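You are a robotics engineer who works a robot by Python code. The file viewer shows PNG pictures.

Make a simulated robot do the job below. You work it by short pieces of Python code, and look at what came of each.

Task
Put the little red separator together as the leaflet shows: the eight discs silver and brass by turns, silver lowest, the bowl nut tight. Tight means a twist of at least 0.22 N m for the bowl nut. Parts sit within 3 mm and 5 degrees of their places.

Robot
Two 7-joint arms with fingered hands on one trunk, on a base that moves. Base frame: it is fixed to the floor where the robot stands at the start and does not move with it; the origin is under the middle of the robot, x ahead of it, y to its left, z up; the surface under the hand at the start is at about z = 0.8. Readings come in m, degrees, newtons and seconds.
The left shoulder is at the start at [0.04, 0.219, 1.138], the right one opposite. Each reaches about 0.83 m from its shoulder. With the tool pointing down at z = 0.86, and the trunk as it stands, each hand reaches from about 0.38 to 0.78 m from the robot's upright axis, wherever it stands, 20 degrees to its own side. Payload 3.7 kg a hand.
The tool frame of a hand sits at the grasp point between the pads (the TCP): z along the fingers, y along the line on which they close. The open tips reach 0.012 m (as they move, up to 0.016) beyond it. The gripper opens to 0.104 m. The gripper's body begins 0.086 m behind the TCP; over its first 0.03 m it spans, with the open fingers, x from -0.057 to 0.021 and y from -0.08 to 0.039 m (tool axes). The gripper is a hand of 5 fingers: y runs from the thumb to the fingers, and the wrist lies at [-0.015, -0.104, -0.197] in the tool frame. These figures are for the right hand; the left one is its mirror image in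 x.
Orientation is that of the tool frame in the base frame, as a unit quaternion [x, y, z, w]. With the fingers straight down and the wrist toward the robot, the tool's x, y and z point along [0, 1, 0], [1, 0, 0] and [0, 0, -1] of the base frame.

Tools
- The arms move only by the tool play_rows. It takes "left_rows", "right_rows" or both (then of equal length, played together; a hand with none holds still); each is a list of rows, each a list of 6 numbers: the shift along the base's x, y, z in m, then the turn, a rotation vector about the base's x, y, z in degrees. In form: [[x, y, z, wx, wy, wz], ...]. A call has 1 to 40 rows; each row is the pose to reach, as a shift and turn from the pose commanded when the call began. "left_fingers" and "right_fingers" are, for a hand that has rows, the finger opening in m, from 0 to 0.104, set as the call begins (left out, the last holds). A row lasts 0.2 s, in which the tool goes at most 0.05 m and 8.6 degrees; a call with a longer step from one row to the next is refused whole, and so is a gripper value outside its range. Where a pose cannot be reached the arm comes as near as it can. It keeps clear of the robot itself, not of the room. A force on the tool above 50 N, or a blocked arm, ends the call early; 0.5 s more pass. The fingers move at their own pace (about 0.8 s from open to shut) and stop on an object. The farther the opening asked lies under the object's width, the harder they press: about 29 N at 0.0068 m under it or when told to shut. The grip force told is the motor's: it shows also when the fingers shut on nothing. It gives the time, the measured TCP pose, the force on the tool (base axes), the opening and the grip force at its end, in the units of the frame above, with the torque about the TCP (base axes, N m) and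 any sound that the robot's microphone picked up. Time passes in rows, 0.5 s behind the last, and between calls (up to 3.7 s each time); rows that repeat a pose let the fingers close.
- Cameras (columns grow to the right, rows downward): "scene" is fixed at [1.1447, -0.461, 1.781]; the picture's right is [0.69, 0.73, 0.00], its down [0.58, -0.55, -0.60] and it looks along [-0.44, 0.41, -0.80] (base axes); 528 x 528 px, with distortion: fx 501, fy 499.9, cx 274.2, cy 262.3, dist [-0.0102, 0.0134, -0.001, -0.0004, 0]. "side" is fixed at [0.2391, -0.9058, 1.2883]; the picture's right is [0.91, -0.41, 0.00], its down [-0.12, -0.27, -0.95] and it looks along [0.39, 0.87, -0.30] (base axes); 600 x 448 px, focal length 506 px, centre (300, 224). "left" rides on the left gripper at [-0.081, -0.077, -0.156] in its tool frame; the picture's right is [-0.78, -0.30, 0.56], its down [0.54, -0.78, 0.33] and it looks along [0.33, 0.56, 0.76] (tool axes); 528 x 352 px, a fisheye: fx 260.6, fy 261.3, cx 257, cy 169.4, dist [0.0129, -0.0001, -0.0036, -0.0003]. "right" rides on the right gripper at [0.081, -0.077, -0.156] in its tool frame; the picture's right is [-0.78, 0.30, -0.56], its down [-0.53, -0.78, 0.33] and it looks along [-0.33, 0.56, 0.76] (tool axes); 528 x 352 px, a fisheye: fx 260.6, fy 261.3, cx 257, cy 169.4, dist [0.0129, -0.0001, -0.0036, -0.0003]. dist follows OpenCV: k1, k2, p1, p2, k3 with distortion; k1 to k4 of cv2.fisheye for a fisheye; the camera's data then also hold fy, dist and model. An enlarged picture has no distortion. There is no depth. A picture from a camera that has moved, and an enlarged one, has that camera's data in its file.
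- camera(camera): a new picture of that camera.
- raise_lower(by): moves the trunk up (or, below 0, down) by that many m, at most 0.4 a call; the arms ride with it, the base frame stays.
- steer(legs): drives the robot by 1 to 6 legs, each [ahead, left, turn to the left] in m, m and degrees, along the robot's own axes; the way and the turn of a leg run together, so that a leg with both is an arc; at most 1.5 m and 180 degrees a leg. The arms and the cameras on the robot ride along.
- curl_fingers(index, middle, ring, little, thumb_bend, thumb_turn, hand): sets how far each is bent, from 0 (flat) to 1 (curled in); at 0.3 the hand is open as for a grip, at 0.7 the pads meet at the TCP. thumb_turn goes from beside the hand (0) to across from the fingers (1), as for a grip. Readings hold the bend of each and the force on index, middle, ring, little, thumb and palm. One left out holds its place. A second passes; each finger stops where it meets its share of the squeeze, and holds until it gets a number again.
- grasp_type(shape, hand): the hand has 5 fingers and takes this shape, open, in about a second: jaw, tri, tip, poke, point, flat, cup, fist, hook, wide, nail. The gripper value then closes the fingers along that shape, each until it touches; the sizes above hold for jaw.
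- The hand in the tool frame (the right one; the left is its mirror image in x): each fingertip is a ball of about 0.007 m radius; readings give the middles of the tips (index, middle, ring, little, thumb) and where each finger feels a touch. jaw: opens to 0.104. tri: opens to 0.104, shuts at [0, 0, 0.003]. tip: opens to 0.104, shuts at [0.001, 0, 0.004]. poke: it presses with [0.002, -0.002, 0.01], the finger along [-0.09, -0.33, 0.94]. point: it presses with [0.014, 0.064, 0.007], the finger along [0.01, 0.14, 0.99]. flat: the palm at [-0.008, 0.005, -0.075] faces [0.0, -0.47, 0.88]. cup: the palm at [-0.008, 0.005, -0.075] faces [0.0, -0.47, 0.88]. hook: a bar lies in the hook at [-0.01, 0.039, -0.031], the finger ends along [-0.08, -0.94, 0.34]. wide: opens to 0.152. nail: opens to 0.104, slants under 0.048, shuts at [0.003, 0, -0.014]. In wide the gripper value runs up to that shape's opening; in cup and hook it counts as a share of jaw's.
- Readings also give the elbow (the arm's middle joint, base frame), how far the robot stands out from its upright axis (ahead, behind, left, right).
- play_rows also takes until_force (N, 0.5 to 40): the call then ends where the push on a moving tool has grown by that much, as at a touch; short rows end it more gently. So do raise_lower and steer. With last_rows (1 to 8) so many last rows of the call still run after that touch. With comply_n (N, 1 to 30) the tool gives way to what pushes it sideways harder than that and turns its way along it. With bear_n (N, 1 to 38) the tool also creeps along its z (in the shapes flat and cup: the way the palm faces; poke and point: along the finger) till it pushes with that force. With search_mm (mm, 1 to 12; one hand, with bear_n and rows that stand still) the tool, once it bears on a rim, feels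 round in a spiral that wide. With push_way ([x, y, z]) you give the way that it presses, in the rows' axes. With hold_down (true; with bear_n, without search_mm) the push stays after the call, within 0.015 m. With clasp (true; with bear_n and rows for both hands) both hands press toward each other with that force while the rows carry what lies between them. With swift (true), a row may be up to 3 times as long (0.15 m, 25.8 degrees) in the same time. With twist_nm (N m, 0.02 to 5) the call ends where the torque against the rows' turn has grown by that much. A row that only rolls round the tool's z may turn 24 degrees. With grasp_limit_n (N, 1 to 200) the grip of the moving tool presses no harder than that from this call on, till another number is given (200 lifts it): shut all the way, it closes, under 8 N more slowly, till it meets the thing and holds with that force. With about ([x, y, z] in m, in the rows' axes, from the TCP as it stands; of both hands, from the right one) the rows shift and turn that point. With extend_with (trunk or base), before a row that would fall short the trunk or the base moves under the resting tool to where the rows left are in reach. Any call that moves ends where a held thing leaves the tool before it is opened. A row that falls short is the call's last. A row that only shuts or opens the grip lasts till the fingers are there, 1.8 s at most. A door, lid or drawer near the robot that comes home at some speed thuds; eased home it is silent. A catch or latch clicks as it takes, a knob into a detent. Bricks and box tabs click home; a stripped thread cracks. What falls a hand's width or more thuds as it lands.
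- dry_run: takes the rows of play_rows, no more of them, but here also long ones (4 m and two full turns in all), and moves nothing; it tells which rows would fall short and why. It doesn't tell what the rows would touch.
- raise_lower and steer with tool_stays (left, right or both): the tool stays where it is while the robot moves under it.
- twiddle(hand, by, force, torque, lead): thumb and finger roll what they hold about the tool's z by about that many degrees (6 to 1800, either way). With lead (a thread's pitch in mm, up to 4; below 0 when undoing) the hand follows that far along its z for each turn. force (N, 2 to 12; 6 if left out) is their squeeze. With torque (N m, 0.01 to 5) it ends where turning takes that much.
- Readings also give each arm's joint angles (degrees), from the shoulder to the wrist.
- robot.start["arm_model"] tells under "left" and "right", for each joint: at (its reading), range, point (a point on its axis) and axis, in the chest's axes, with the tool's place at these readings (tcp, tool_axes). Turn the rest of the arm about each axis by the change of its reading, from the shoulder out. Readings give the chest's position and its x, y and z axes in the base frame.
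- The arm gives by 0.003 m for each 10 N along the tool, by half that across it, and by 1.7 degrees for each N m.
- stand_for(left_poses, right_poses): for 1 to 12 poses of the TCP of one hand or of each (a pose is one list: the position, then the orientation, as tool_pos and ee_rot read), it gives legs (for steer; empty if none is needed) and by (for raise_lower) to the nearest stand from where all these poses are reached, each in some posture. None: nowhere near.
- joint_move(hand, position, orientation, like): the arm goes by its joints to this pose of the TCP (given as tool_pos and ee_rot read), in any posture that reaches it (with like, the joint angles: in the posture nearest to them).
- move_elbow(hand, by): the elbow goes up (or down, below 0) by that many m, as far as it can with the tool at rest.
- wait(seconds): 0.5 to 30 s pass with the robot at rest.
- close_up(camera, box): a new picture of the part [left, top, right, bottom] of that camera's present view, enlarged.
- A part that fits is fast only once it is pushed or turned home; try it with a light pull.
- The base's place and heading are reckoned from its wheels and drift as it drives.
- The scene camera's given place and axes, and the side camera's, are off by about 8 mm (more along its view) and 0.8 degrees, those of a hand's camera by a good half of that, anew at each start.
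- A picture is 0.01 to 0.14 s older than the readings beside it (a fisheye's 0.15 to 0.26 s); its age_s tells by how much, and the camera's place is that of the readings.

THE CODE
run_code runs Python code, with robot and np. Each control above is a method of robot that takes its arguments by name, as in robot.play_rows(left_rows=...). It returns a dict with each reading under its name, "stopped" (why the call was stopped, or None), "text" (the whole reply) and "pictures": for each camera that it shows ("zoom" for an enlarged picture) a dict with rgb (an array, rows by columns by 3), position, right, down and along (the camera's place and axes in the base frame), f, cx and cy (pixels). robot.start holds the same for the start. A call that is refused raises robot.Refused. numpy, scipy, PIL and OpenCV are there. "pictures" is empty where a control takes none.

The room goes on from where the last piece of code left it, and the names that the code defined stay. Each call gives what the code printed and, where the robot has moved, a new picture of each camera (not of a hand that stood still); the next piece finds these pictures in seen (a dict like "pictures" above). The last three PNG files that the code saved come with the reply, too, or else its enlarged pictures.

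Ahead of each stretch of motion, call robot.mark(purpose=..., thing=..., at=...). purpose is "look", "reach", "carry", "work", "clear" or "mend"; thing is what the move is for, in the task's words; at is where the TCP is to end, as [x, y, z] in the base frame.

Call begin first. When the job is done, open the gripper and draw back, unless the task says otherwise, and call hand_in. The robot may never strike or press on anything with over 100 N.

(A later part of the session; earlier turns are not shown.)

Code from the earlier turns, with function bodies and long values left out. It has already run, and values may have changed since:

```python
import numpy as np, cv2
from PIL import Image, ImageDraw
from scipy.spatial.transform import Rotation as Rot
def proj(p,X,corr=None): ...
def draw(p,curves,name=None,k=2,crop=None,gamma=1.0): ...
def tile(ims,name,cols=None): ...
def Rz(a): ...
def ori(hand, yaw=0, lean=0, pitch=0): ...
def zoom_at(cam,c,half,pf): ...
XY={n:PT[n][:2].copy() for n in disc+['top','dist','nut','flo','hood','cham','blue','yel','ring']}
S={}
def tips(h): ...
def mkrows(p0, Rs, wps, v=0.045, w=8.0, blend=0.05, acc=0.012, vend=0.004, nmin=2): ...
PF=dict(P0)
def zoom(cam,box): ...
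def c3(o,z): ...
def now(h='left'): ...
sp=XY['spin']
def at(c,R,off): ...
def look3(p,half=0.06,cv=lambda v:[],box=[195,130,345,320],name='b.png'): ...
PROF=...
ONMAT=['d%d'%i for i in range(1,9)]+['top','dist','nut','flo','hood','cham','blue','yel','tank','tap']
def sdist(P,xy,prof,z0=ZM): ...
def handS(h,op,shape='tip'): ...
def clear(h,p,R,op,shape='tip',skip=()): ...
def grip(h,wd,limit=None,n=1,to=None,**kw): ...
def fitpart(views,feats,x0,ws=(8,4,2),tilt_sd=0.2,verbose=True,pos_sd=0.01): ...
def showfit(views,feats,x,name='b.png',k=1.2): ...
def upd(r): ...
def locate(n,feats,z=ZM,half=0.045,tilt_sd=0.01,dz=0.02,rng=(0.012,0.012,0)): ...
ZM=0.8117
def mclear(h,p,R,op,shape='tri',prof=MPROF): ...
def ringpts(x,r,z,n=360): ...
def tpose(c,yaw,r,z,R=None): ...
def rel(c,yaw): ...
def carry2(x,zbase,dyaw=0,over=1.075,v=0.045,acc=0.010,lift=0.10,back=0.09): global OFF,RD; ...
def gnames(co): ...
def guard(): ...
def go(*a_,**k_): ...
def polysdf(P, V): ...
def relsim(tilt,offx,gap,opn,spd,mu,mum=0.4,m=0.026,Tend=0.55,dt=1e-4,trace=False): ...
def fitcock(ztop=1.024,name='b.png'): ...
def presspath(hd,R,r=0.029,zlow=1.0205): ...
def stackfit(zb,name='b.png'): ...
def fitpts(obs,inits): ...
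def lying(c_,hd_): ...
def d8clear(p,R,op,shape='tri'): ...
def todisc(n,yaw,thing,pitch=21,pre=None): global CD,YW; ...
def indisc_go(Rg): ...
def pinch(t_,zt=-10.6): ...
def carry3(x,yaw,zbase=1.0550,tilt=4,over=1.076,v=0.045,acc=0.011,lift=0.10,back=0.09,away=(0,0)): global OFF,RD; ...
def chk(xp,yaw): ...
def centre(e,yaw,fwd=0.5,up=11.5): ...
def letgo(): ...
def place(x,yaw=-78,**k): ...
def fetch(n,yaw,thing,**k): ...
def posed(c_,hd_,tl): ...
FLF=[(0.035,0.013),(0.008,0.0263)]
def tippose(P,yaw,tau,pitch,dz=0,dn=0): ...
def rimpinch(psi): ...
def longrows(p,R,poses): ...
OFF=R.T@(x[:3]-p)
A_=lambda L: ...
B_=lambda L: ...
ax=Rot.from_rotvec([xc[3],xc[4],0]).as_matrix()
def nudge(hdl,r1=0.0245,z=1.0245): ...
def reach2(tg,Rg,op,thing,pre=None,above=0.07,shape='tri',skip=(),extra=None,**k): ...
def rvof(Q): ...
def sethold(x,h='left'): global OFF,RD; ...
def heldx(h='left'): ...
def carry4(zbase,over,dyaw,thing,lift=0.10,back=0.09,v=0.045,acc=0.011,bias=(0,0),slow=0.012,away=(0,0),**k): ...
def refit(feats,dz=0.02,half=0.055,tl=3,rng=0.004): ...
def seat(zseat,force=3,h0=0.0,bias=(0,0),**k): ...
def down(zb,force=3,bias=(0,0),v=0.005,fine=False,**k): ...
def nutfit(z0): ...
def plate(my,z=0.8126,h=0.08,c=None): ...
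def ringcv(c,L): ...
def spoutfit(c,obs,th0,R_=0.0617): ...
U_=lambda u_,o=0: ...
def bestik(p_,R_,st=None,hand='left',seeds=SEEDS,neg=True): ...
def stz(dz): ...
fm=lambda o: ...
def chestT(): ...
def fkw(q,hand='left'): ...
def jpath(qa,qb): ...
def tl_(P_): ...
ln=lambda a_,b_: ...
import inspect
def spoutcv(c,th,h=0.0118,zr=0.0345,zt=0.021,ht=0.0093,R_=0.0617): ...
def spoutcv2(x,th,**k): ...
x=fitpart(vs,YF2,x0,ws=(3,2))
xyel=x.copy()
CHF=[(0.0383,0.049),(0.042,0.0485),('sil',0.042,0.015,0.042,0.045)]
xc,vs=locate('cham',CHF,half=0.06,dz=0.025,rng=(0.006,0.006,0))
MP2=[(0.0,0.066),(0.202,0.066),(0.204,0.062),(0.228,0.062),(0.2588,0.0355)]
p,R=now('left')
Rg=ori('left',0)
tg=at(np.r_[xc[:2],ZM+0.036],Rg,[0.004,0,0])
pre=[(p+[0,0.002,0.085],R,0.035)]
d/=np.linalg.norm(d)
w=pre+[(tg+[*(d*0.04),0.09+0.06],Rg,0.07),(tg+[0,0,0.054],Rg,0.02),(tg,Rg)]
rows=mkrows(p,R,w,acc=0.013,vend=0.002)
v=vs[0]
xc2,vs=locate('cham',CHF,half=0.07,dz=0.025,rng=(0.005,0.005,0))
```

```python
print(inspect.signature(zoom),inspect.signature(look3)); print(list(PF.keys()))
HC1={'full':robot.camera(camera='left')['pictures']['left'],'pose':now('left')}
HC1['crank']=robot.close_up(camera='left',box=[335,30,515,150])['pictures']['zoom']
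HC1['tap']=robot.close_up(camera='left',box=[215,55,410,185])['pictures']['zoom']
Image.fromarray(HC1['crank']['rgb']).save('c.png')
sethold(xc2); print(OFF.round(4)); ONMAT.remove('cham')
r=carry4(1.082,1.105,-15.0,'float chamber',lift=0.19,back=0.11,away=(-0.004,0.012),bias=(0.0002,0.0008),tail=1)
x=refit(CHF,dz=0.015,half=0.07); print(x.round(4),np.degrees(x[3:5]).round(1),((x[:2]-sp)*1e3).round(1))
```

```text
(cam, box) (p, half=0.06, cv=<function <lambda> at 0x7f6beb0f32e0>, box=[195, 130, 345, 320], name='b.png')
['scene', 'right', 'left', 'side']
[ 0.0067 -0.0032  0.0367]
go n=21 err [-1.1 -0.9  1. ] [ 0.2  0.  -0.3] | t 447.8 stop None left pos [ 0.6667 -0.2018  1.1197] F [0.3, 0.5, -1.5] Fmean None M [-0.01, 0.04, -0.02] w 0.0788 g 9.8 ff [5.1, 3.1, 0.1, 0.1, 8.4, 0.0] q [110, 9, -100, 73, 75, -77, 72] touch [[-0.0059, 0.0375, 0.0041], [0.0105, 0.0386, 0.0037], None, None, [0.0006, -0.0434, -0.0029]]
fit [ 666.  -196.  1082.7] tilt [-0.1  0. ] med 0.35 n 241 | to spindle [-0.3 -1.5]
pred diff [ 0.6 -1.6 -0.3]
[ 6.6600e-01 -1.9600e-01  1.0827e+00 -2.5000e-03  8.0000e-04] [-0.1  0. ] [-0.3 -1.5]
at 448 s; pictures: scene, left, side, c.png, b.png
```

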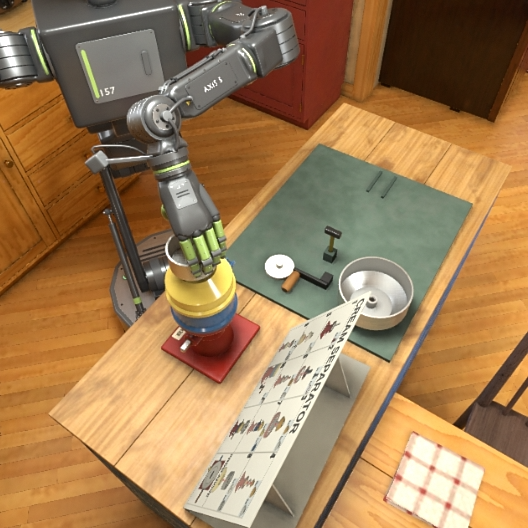

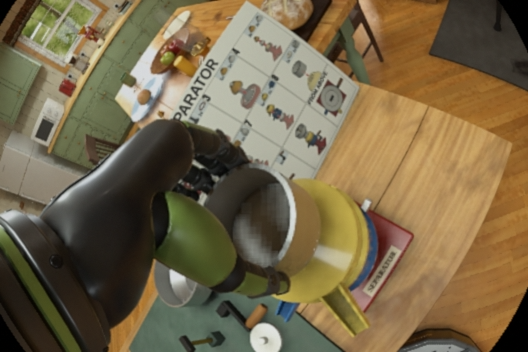

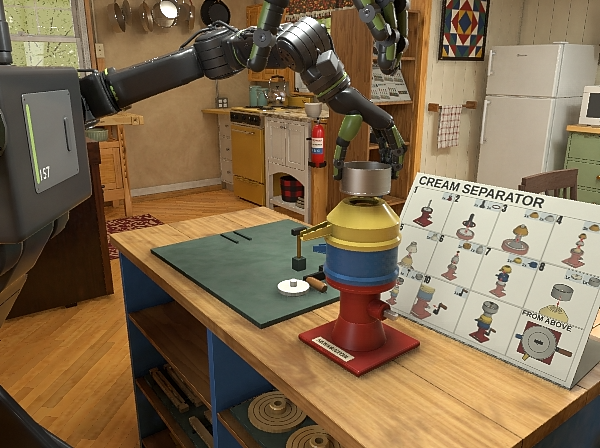

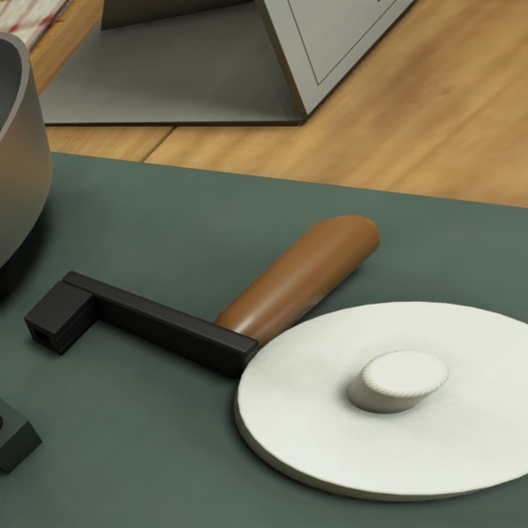

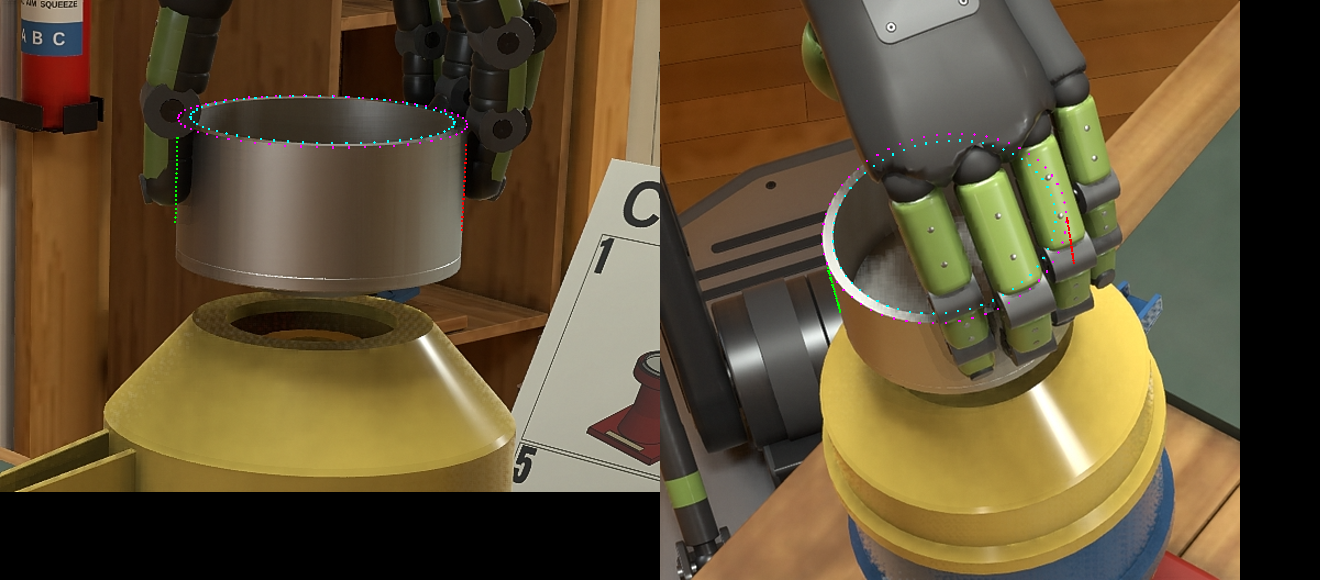

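```python
vs=[zoom_at(k,xyel[:3]+[0,0,0.035],0.085,PF[k]) for k in('side','scene')]
YF3=[(0.066,0.001,'front'),('sil',0.062,0.014,0.062,0.034),('sil',0.060,0.039,0.038,0.064),(0.062,0.0365,'front'),(0.0256,0.067,'front')]
xy3=fitpart(vs,YF3,xyel,ws=(3,2)); showfit(vs,YF3,xy3,'b.png',1.4)
print(((ringpts(xy3,0,0.067)[0,:2]-sp)*1e3).round(1))
```

```text
fit [ 667.  -192.8 1003.8] tilt [ 0.2 -0.1] med 0.44 n 315 | to spindle [0.7 1.6]
[0.6 1.4]
at 448 s; pictures: b.png
```

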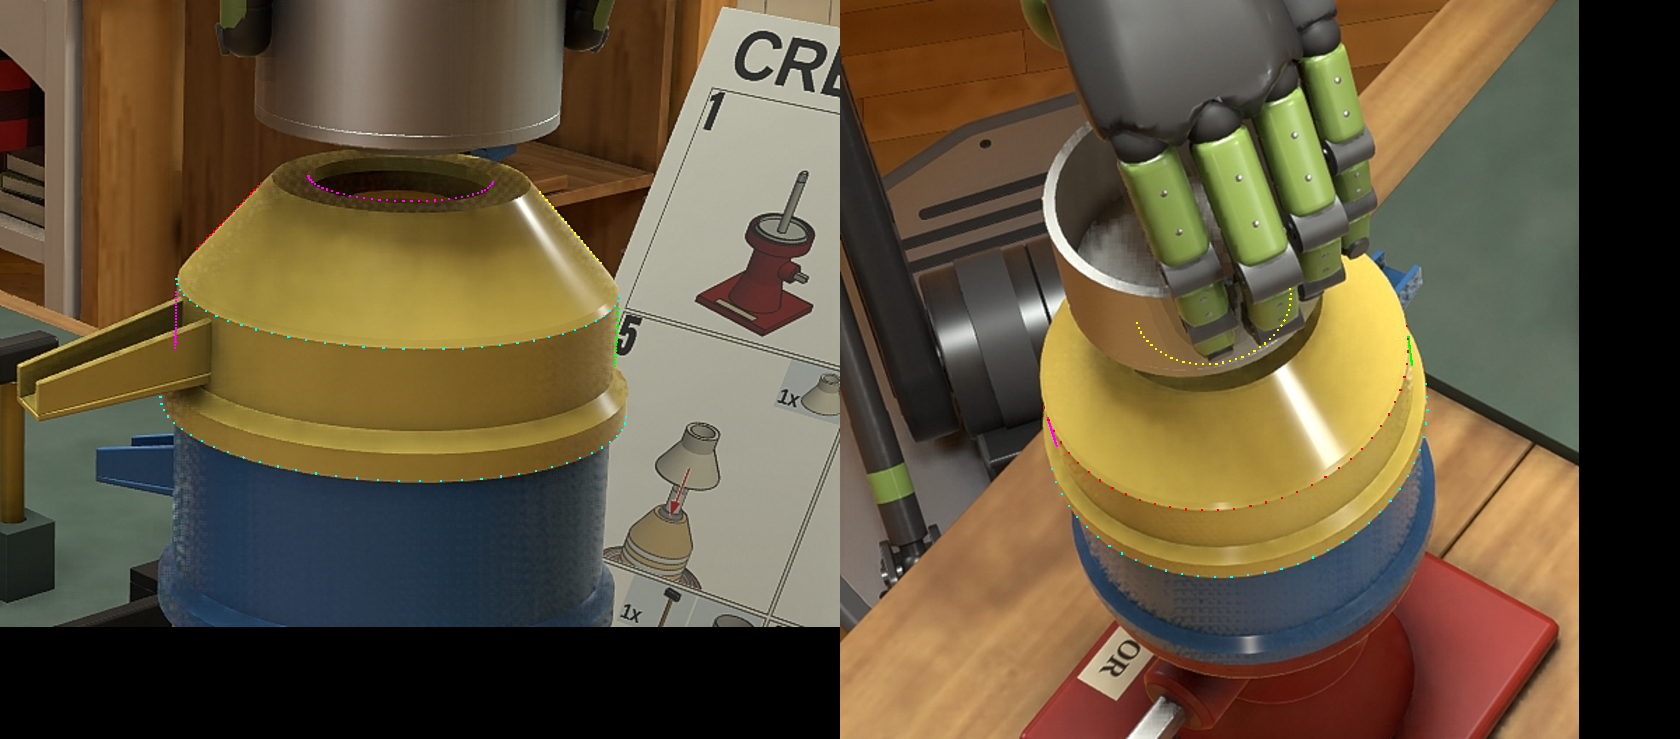

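```python
robot.mark(purpose='carry',thing='float chamber',at=(now('left')[0]+[0.0007,0.0026,-0.018]).tolist())
r=down(1.061,force=3,bias=(0.0004,0.0011))
print(r['stopped'])
x=refit(CHF,dz=0.015,half=0.07); print(x.round(4),np.degrees(x[3:5]).round(1),((x[:2]-sp)*1e3).round(1))
```

```text
go n=6 err [-0.4  0.2  3.3] [-0.1 -0.  -0.1] | t 449.3 stop None left pos [ 0.667  -0.1991  1.1012] F [-0.4, 0.1, 0.8] Fmean None M [0.02, -0.06, 0.04] w 0.0788 g 10.0 ff [5.3, 3.1, 0.3, 0.0, 9.0, 0.1] q [109, 10, -102, 74, 75, -75, 74] touch [[-0.0056, 0.0381, 0.0042], [0.011, 0.0383, 0.0039], None, None, [-0.0009, -0.0428, -0.0035]]
base [ 6.6640e-01 -1.9320e-01  1.0643e+00 -1.0000e-03 -7.0000e-04]
None
fit [ 666.5 -193.3 1063.3] tilt [-0.1  0.2] med 0.44 n 244 | to spindle [0.2 1.2]
pred diff [ 0.2 -0.1 -0.9]
[ 0.6665 -0.1933  1.0633 -0.0021  0.0027] [-0.1  0.2] [0.2 1.2]
at 449 s; pictures: scene, left, side, b.png
```

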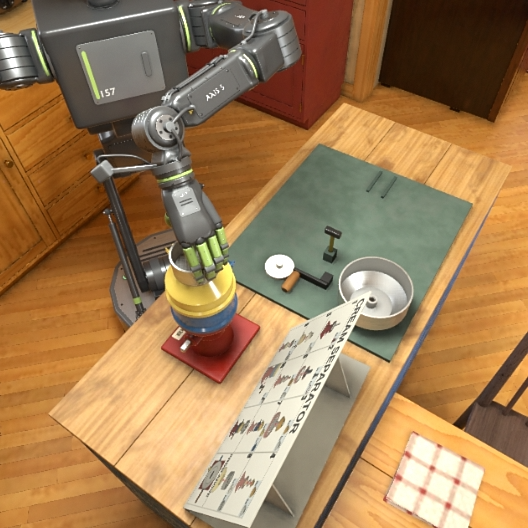

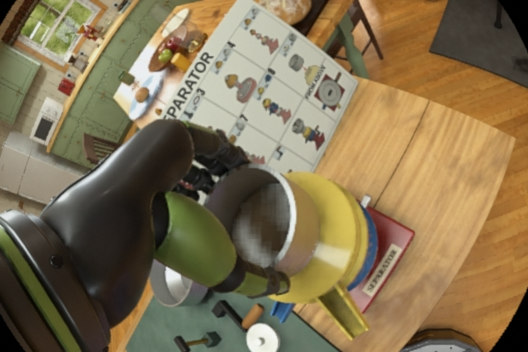

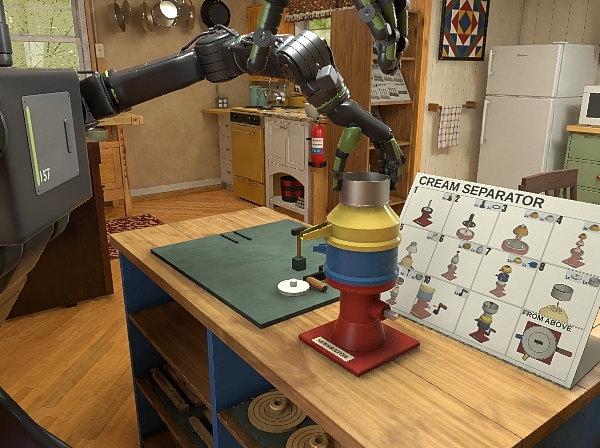

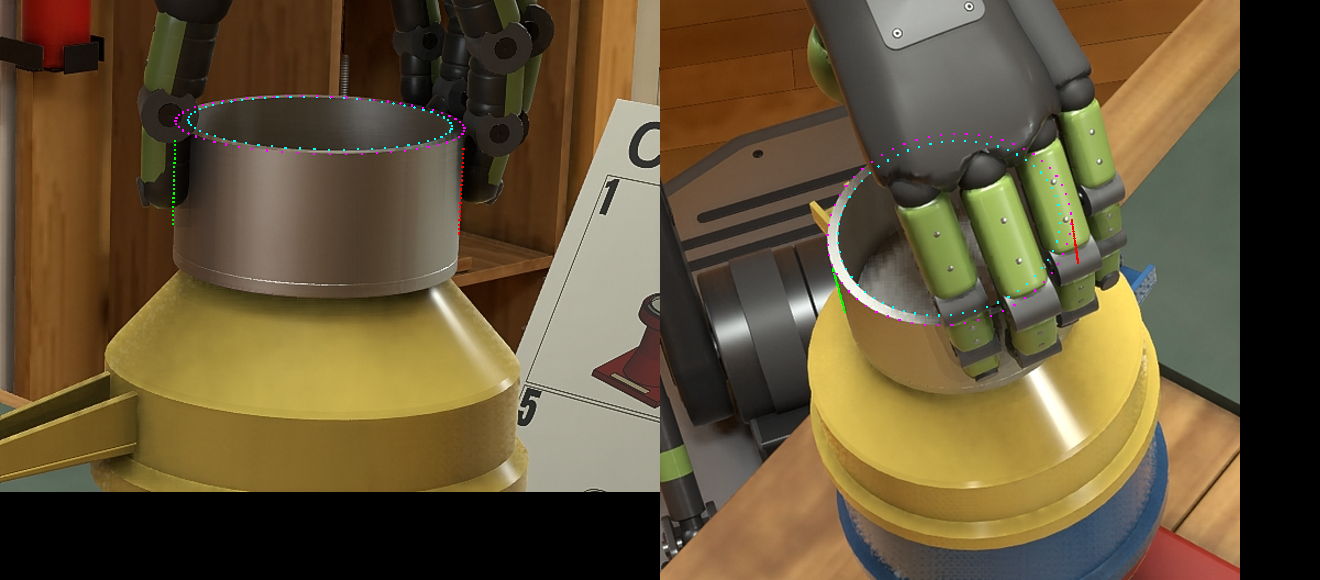

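```python
xcham=x.copy()
print(FLF,PROF['flo'])
xf,vs=locate('flo',FLF,half=0.05,dz=0.012,rng=(0.006,0.006,0))
showfit(vs,FLF,xf,'b.png',1.4)
# hand spheres vs chamber wall, TCP h mm below the rim
def wallgap(shape,op,h,off=(0,0)):
    o=handS('left',op,shape); r=np.hypot(o[:,0]-off[0],o[:,1]-off[1]); z=-o[:,2]-h   # height above rim
    dr=np.maximum(np.abs(r-0.0402)-0.0019,0); dz=np.maximum(z,0); d=np.hypot(dr,dz)-o[:,3]; i=d.argmin(); return round(d[i]*1e3,1),(o[i]*1e3).round().tolist()
for shape in('tri','tip'):
    for op in(0.013,0.022,0.028):
        print(shape,op,[wallgap(shape,op,h) for h in(0.012,0.016)])
import matplotlib; matplotlib.use('Agg'); import matplotlib.pyplot as plt
fig,ax=plt.subplots(2,2,figsize=(12,10))
for j,shape in enumerate(('tri','tip')):
    o=handS('left',0.02,shape)
    for s_ in o:
        ax[0,j].add_patch(plt.Circle((s_[1],-s_[2]),s_[3],fill=False)); ax[1,j].add_patch(plt.Circle((s_[0],-s_[2]),s_[3],fill=False))
    for a_ in ax[:,j]: a_.set_xlim(-.1,.1); a_.set_ylim(-.03,.14); a_.set_aspect(1); a_.grid(); a_.set_title(shape)
plt.savefig('a.png'); plt.close()
```

```text
[(0.035, 0.013), (0.008, 0.0263)] [(0, 0.035), (0.013, 0.035), (0.0135, 0.008), (0.027, 0.008)]
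fit [635.2  41.7 811.6] tilt [-0.  -0.1] med 0.44 n 241 | to spindle [-31.  236.1]
tri 0.013 [(np.float64(0.8), [11.0, 28.0, -14.0, 8.0]), (np.float64(-0.1), [12.0, 29.0, -20.0, 8.0])]
tri 0.022 [(np.float64(-3.0), [11.0, 32.0, -14.0, 8.0]), (np.float64(-3.4), [11.0, 32.0, -14.0, 8.0])]
tri 0.028 [(np.float64(-4.9), [11.0, 34.0, -14.0, 8.0]), (np.float64(-5.6), [11.0, 34.0, -14.0, 8.0])]
tip 0.013 [(np.float64(7.7), [-2.0, 23.0, -14.0, 8.0]), (np.float64(6.2), [11.0, 34.0, -30.0, 8.0])]
tip 0.022 [(np.float64(3.5), [-2.0, 27.0, -14.0, 8.0]), (np.float64(2.8), [-3.0, 28.0, -20.0, 8.0])]
tip 0.028 [(np.float64(1.3), [-2.0, 29.0, -14.0, 8.0]), (np.float64(0.7), [-3.0, 30.0, -20.0, 8.0])]
Traceback (most recent call last):
  File "code190", line 12, in <module>
    import matplotlib; matplotlib.use('Agg'); import matplotlib.pyplot as plt
    ^^^^^^^^^^^^^^^^^
ModuleNotFoundError: No module named 'matplotlib'
at 449 s; pictures: b.png
```

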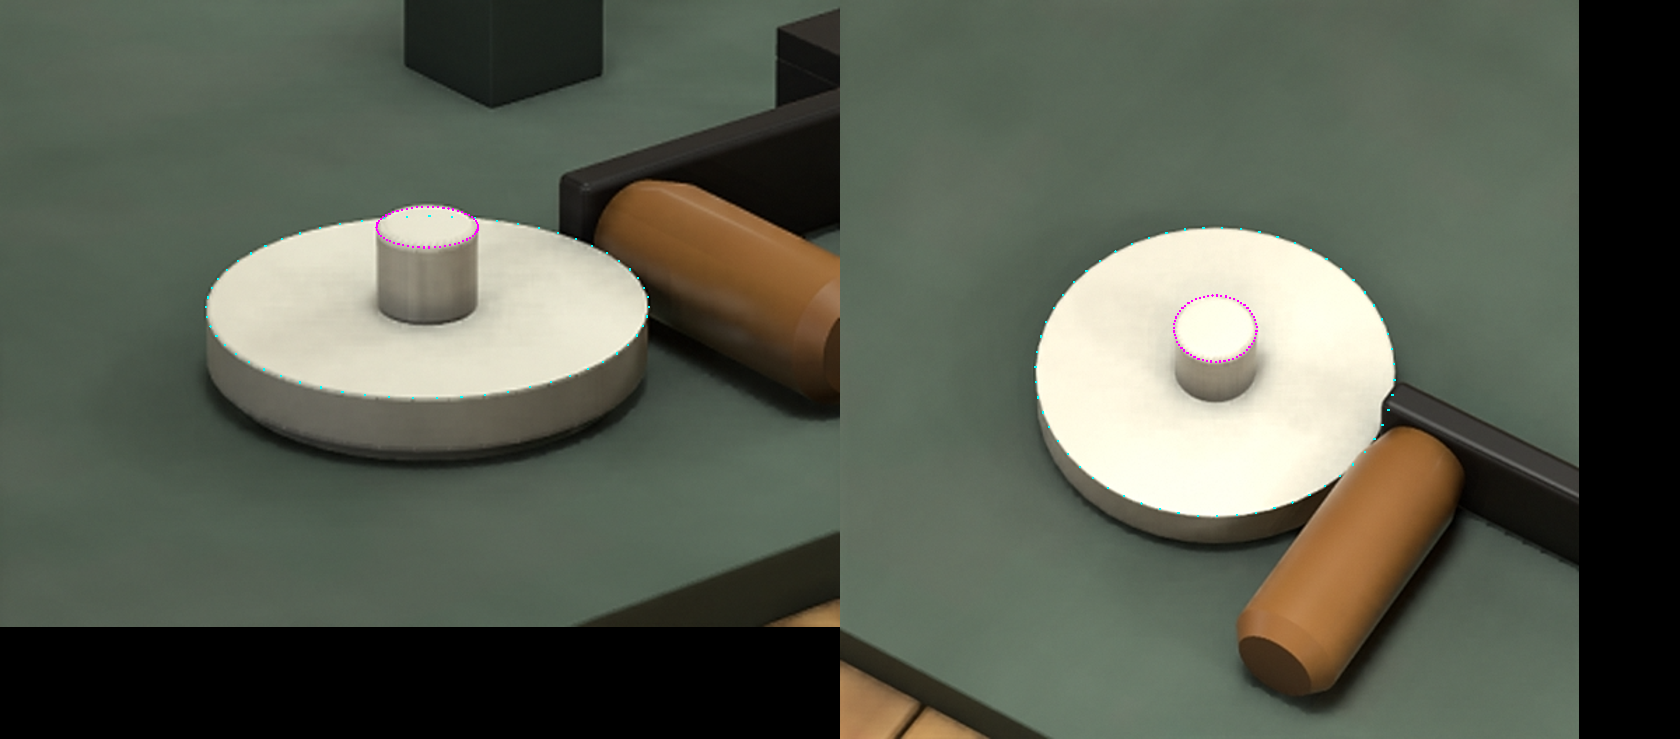

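```python
from PIL import ImageDraw
def drawhand(shape,op,lines=(),hand='left',k=3000):
    o=handS(hand,op,shape); im=Image.new('RGB',(600,520),'white'); d=ImageDraw.Draw(im)
    def X(a,b): return (300+a*k,420-b*k)
    for s_ in o:
        a,b=X(s_[1],-s_[2]); r_=s_[3]*k; d.ellipse([a-r_,b-r_,a+r_,b+r_],outline=(int(np.clip(128+s_[0]*3000,0,255)),0,int(np.clip(128-s_[0]*3000,0,255))))
    for l in lines:
        for sg in(1,-1): d.line([X(sg*a,b) for a,b in l],fill='green',width=2)
    d.text((10,10),f'{shape} {op}',fill='black'); return im
ch=[[(0.0383,0.0127),(0.0383,-0.0263),(0,-0.0263)],[(0.035,-0.0263),(0.035,-0.0133),(0.008,-0.0133),(0.008,0),(0,0)]]
tile([drawhand('tip',0.021,ch),drawhand('tri',0.021,ch)],'a.png')
print(PROF['tank'])
vs=[zoom_at(k,c3('tank',ZM+0.045),0.11,PF[k]) for k in('side','scene')]
tile([draw(v_,[],k=1.5) for v_ in vs],'b.png')
```

```text
[(0, 0.05), (0.035, 0.08), (0.086, 0.08)]
at 449 s; pictures: a.png, b.png
```

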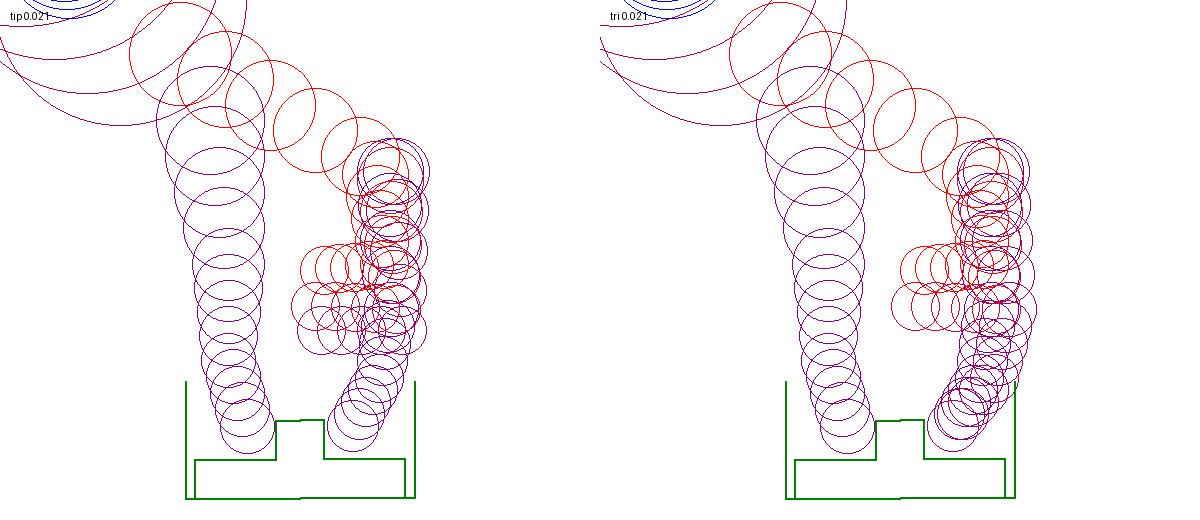

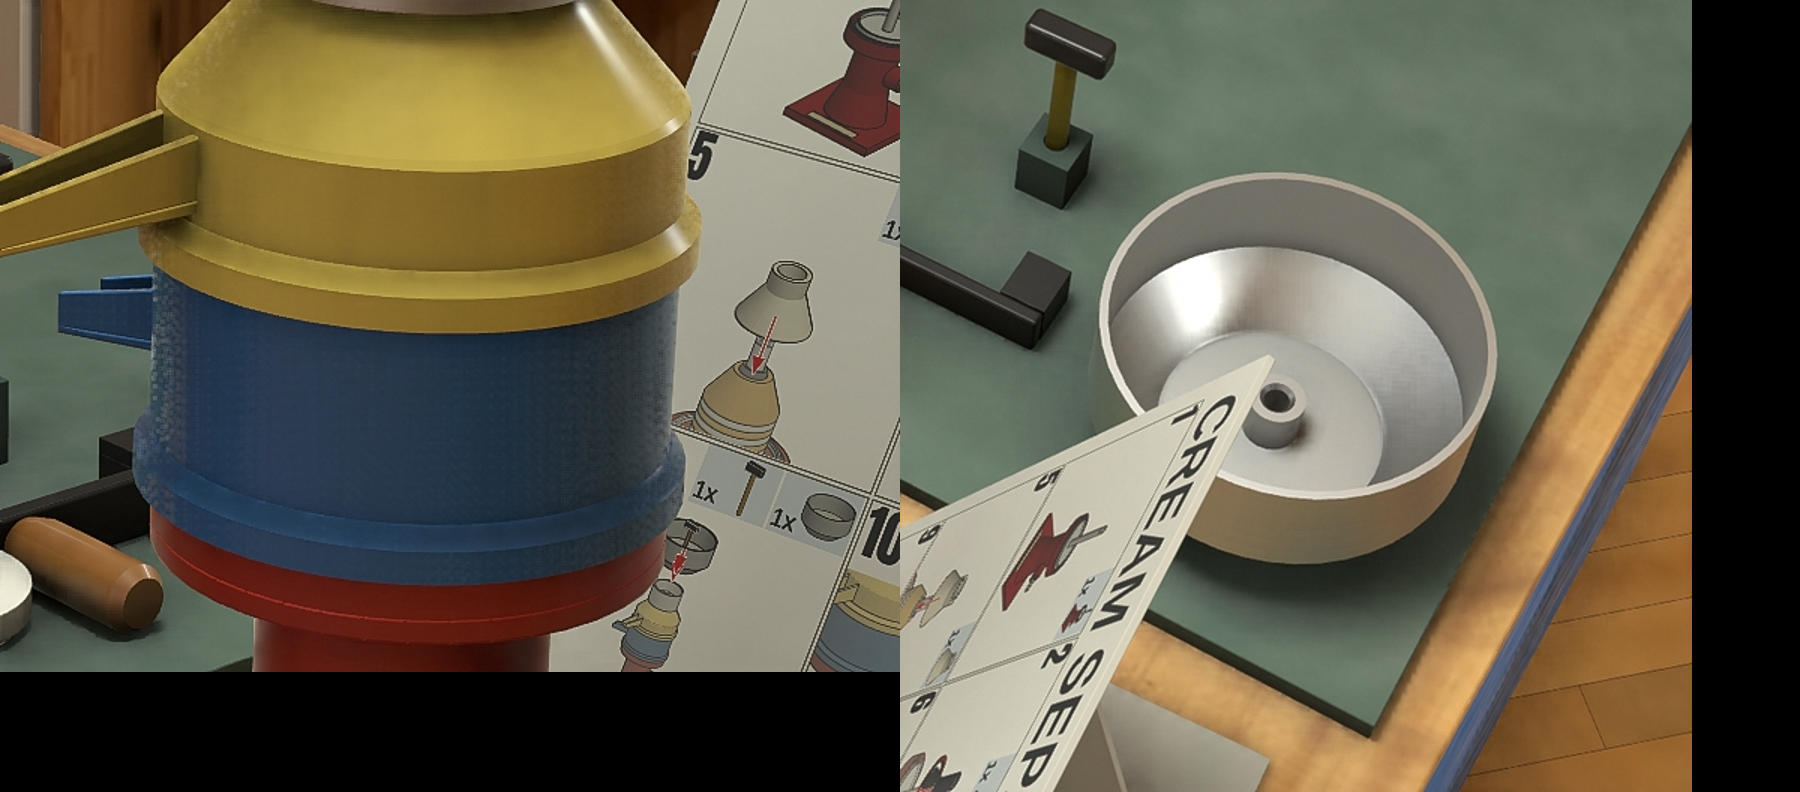

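```python
XY['flo']=xf[:2].copy()
MP2=[(0.0,0.066),(0.202,0.066),(0.204,0.062),(0.228,0.062),(0.252,0.042),(0.3012,0.042)]
def spoutpts(zb,th):
    P_=[[r_,s_*0.012,z_] for r_ in np.linspace(0.06,0.11,11) for s_ in(-1,0,1) for z_ in (0.010,0.0345-(r_-0.06)*0.27)]
    return np.array(P_)@Rz(th).T+np.r_[sp,zb]
SPT=np.r_[spoutpts(0.9435,110),spoutpts(1.0035,175)]
def mcl(h,p,R,op,shape):
    o=handS(h,op,shape); P=o[:,:3]@R.T+p
    a=(sdist(P,sp,MP2,0.8117)-o[:,3]).min(); b=(np.linalg.norm(P[:,None]-SPT[None],axis=2).min(1)-o[:,3]).min(); return round(min(a,b)*1e3)
def pathcl(h,w,op,shape,skip=(),**k):
    p,R=now(h); rows=mkrows(p,R,w,**k); out=[]
    for r_ in rows:
        q_=p+r_[:3]; R_=Rot.from_rotvec(np.radians(r_[3:])).as_matrix()@R
        out.append((mcl(h,q_,R_,op,shape),)+tuple(clear(h,q_,R_,op,shape,skip=skip)[0]))
    print(out)
p,R=now('left'); Rg=ori('left',-15); tgf=at(np.r_[xf[:2],ZM+0.0263],Rg,[-0.001,0,0])
w=[(p+[0,0.002,0.06],R,0.03),(tgf+[0,-0.06,0.29],Rg,0.1),(tgf+[0,0,0.10],Rg)]
pathcl('left',w,0.100,'wide',acc=0.013,vend=0.004)
o=handS('left',0.013,'tip'); print((o[o[:,2]>0]*1e3).round(1)); print((o[o[:,2]<-0.1]*1e3).round())
print(clear('left',tgf,Rg,0.032,'tip'),mcl('left',tgf,Rg,0.032,'tip'))
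```

```text
[(3, 'mat', 287), (12, 'mat', 309), (33, 'mat', 331), (32, 'tank', 324), (41, 'tank', 297), (67, 'tank', 273), (94, 'tap', 244), (108, 'tap', 207), (118, 'tap', 168), (105, 'tap', 129), (106, 'tap', 100), (109, 'tap', 80), (110, 'tap', 69), (110, 'tap', 66)]
[[  0.   13.5   2.    8.5]
 [  0.  -13.5   2.    9. ]]
[[  -8.  -10. -105.   15.]
 [  -6.  -25. -113.   16.]
 [  -5.  -40. -122.   17.]
 [  10.  -10. -105.   15.]
 [  11.  -25. -113.   16.]
 [  11.  -40. -122.   17.]
 [  28.  -10. -105.   15.]
 [  28.  -25. -113.   16.]
 [  27.  -40. -122.   17.]
 [  42.  -10. -105.   15.]
 [  40.  -25. -113.   16.]
 [  39.  -40. -122.   17.]
 [  15.  -60. -140.   42.]
 [  15.  -71. -154.   45.]
 [  15.  -82. -168.   48.]
 [  15.  -93. -183.   52.]
 [  15. -104. -197.   55.]
 [ -81.  -77. -156.   22.]
 [ -78.  -78. -158.   22.]
 [ -76.  -78. -160.   21.]
 [ -73.  -79. -163.   20.]
 [ -70.  -80. -165.   20.]]
[('flo', 2), ('mat', 15), ('tap', 42)] 93
at 449 s; pictures: none, as the robot has not moved
```

```python
robot.mark(purpose='clear',thing='float chamber',at=p.tolist())
grip('left',0.100,limit=200,n=1)
robot.mark(purpose='reach',thing='float',at=tgf.tolist())
w=[(p+[0,0.002,0.065],R,0.03),(tgf+[0,-0.06,0.29],Rg,0.1),(tgf+[0,0,0.085],Rg)]
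go('left',w,check=True,acc=0.013,vend=0.004)
upd(robot.grasp_type(shape='tip',hand='left'))
go('left',[(tgf,Rg)],fingers=0.032,v=0.025,acc=0.007,vend=0.002)
print(S['left_fingertips'])
vs=[zoom_at(k,np.r_[xf[:2],ZM+0.03],0.05,PF[k]) for k in('side','scene')]
showfit(vs,FLF,xf,'b.png',1.3)
```

```text
t 450.4 stop None left pos [ 0.6675 -0.1989  1.0984] F [0.1, -1.0, 0.0] Fmean [-0.01, -0.06, 0.62] M [-0.02, -0.04, 0.01] w 0.0985 g 0.2 ff [0.0, 0.0, 0.0, 0.0, 0.0, 0.0] q [109, 10, -102, 75, 75, -75, 74] 
  tips [-0.0058, 0.0575, 0.0026] [0.0112, 0.0574, 0.0043] [-0.0002, -0.0594, 0.0019]
go n=15 err [-0.1 -0.3  2. ] [ 0.3 -0.1  0.2] | t 454.5 stop None left pos [0.6354 0.0423 0.925 ] F [0.5, -0.6, -0.3] Fmean None M [0.01, 0.0, -0.03] w 0.0981 g 0.1 ff [0.0, 0.0, 0.1, 0.1, 0.0, 0.0] q [95, 52, -114, 118, 43, -65, 88] 
go n=8 err [-2.5 -0.8 -0.5] [ 0.2 -0.   0.2] | t 457.6 stop None left pos [0.633  0.0419 0.8375] F [0.7, -0.3, 0.0] Fmean None M [-0.01, 0.0, -0.01] w 0.0298 g 0.1 ff [0.0, 0.0, 0.0, 0.1, 0.0, 0.0] q [83, 48, -116, 111, 30, -59, 95] 
[[0.0002, 0.023, 0.004], [0.009, -0.0039, -0.0471], [0.0249, -0.0069, -0.055], [0.0374, -0.0085, -0.0607], [-0.0001, -0.0234, 0.003]]
at 458 s; pictures: scene, left, side, b.png
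```

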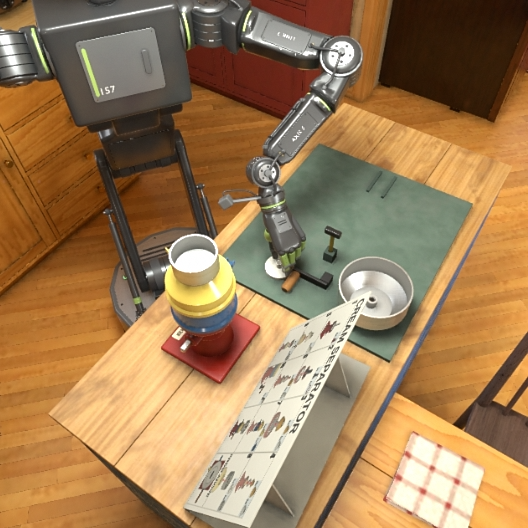

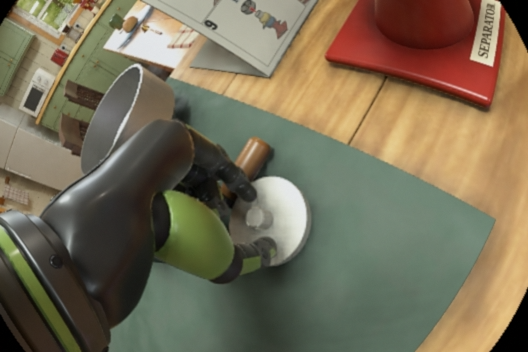

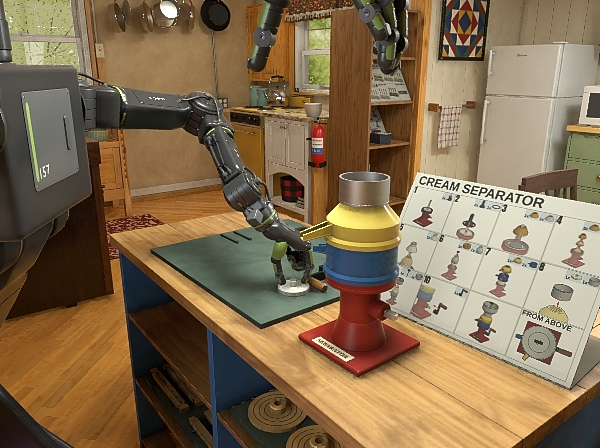

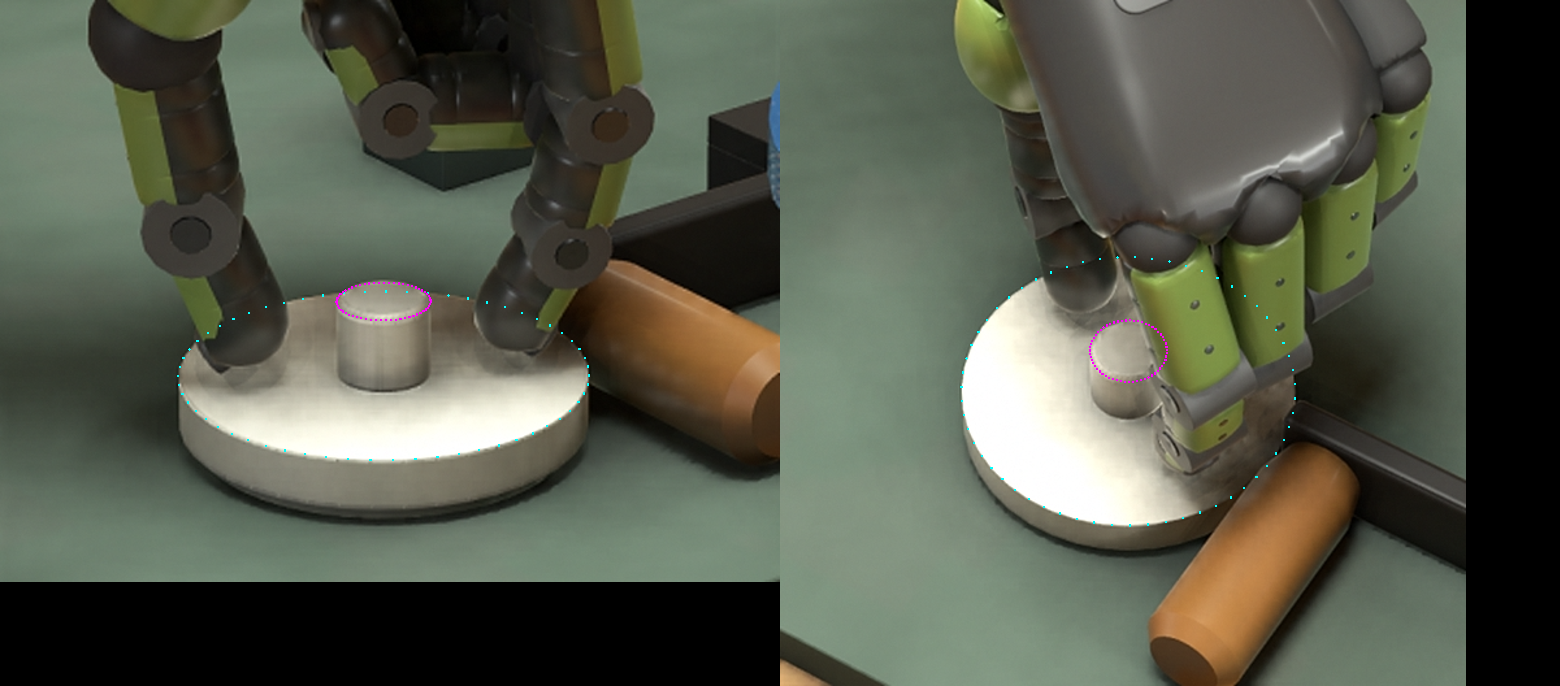

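```python
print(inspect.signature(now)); 
r_=robot.camera(camera='left'); print({k:r_[k] for k in r_ if k in('left_tool_pos','t')}, now('left')[0])
v=robot.close_up(camera='left',box=[220,175,300,265])['pictures']['zoom']
for vv in vs: print(proj(vv,tips('left')[[0,4]]).round(0)*1.3)
tg=np.r_[xf[:2],ZM+0.0260]
grip('left',0.004,limit=7,n=4,to=now('left')[0]+[0,0,0] if False else tg)
vs=[zoom_at(k,np.r_[xf[:2],ZM+0.03],0.05,PF[k]) for k in('side','scene')]
xf2=fitpart(vs,FLF,xf,ws=(4,2),tilt_sd=0.02); showfit(vs,FLF,xf2,'b.png',1.3)
```

```text
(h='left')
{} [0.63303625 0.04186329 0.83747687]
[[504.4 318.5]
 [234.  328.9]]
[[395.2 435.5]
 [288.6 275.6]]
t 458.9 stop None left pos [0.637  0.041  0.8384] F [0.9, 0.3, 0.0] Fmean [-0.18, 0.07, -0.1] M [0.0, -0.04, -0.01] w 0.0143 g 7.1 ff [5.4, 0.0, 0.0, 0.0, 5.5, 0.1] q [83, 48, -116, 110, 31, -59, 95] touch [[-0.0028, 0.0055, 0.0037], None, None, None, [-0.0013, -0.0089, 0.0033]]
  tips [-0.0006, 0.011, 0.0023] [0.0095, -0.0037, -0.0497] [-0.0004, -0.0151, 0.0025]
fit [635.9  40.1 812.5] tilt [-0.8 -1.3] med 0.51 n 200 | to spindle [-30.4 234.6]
at 459 s; pictures: scene, left, side, b.png
```

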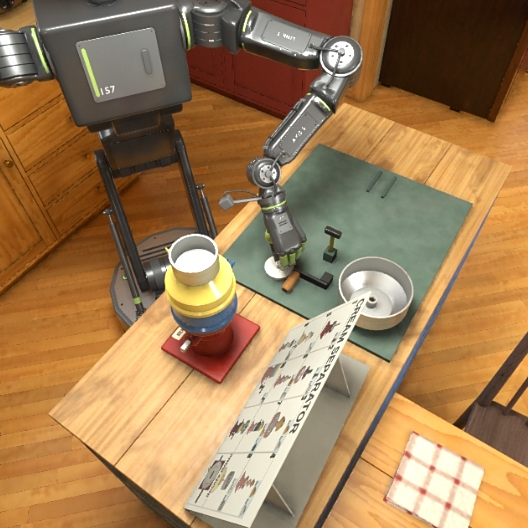

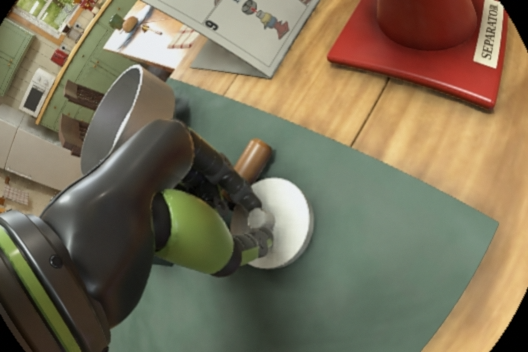

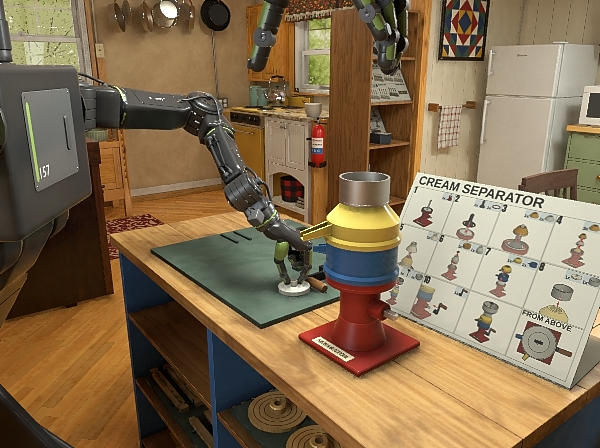

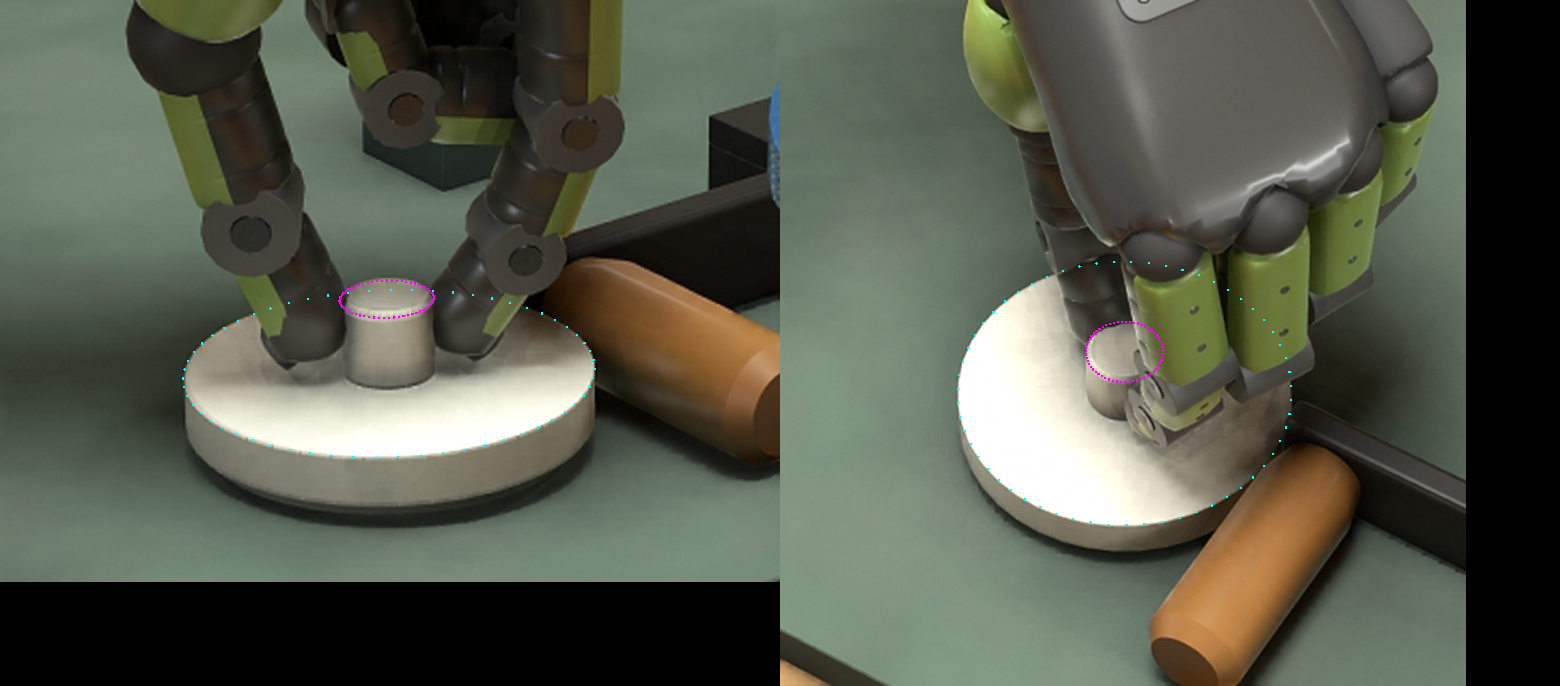

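```python
sethold(xf2); print(OFF.round(4)); ONMAT.remove('flo')
r=carry4(1.120,1.137,0.0,'float',lift=0.12,back=0.12,away=(-0.006,0.004),bias=(0.0002,0.0012),acc=0.010,tail=1)
FLF2=FLF+[('sil',0.035,0.004,0.035,0.012)]
x=refit(FLF2,dz=0.005,half=0.06,tl=6); print(x.round(4),np.degrees(x[3:5]).round(1),((x[:2]-sp)*1e3).round(1))
```

```text
[-0.0012 -0.0009  0.0259]
>> stopped in row 16 (left hand): the held thing left the tool; the commanded pose is now the measured one
go n=18 err [ 0.3  7.  14.7] [ 0.4  0.1 -0. ] | t 462.5 stop stopped in row 16 (left hand): the held thing left the tool; the commanded pose is now the measured one left pos [ 0.6685 -0.1857  1.1606] F [-0.6, -0.1, 0.3] Fmean None M [-0.01, 0.0, 0.0] w 0.0083 g 7.0 ff [0.0, 0.0, 0.1, 0.0, 0.0, 0.1] q [114, 10, -99, 70, 81, -80, 67] 
fit [ 670.6 -182.5 1138.8] tilt [ 0.3 -5.5] med 0.32 n 119 | to spindle [ 4.3 12. ]
pred diff [3.9 3.6 4.2]
[ 0.6706 -0.1825  1.1388  0.0053 -0.0959] [ 0.3 -5.5] [ 4.3 12. ]
at 463 s; pictures: scene, left, side, b.png
```

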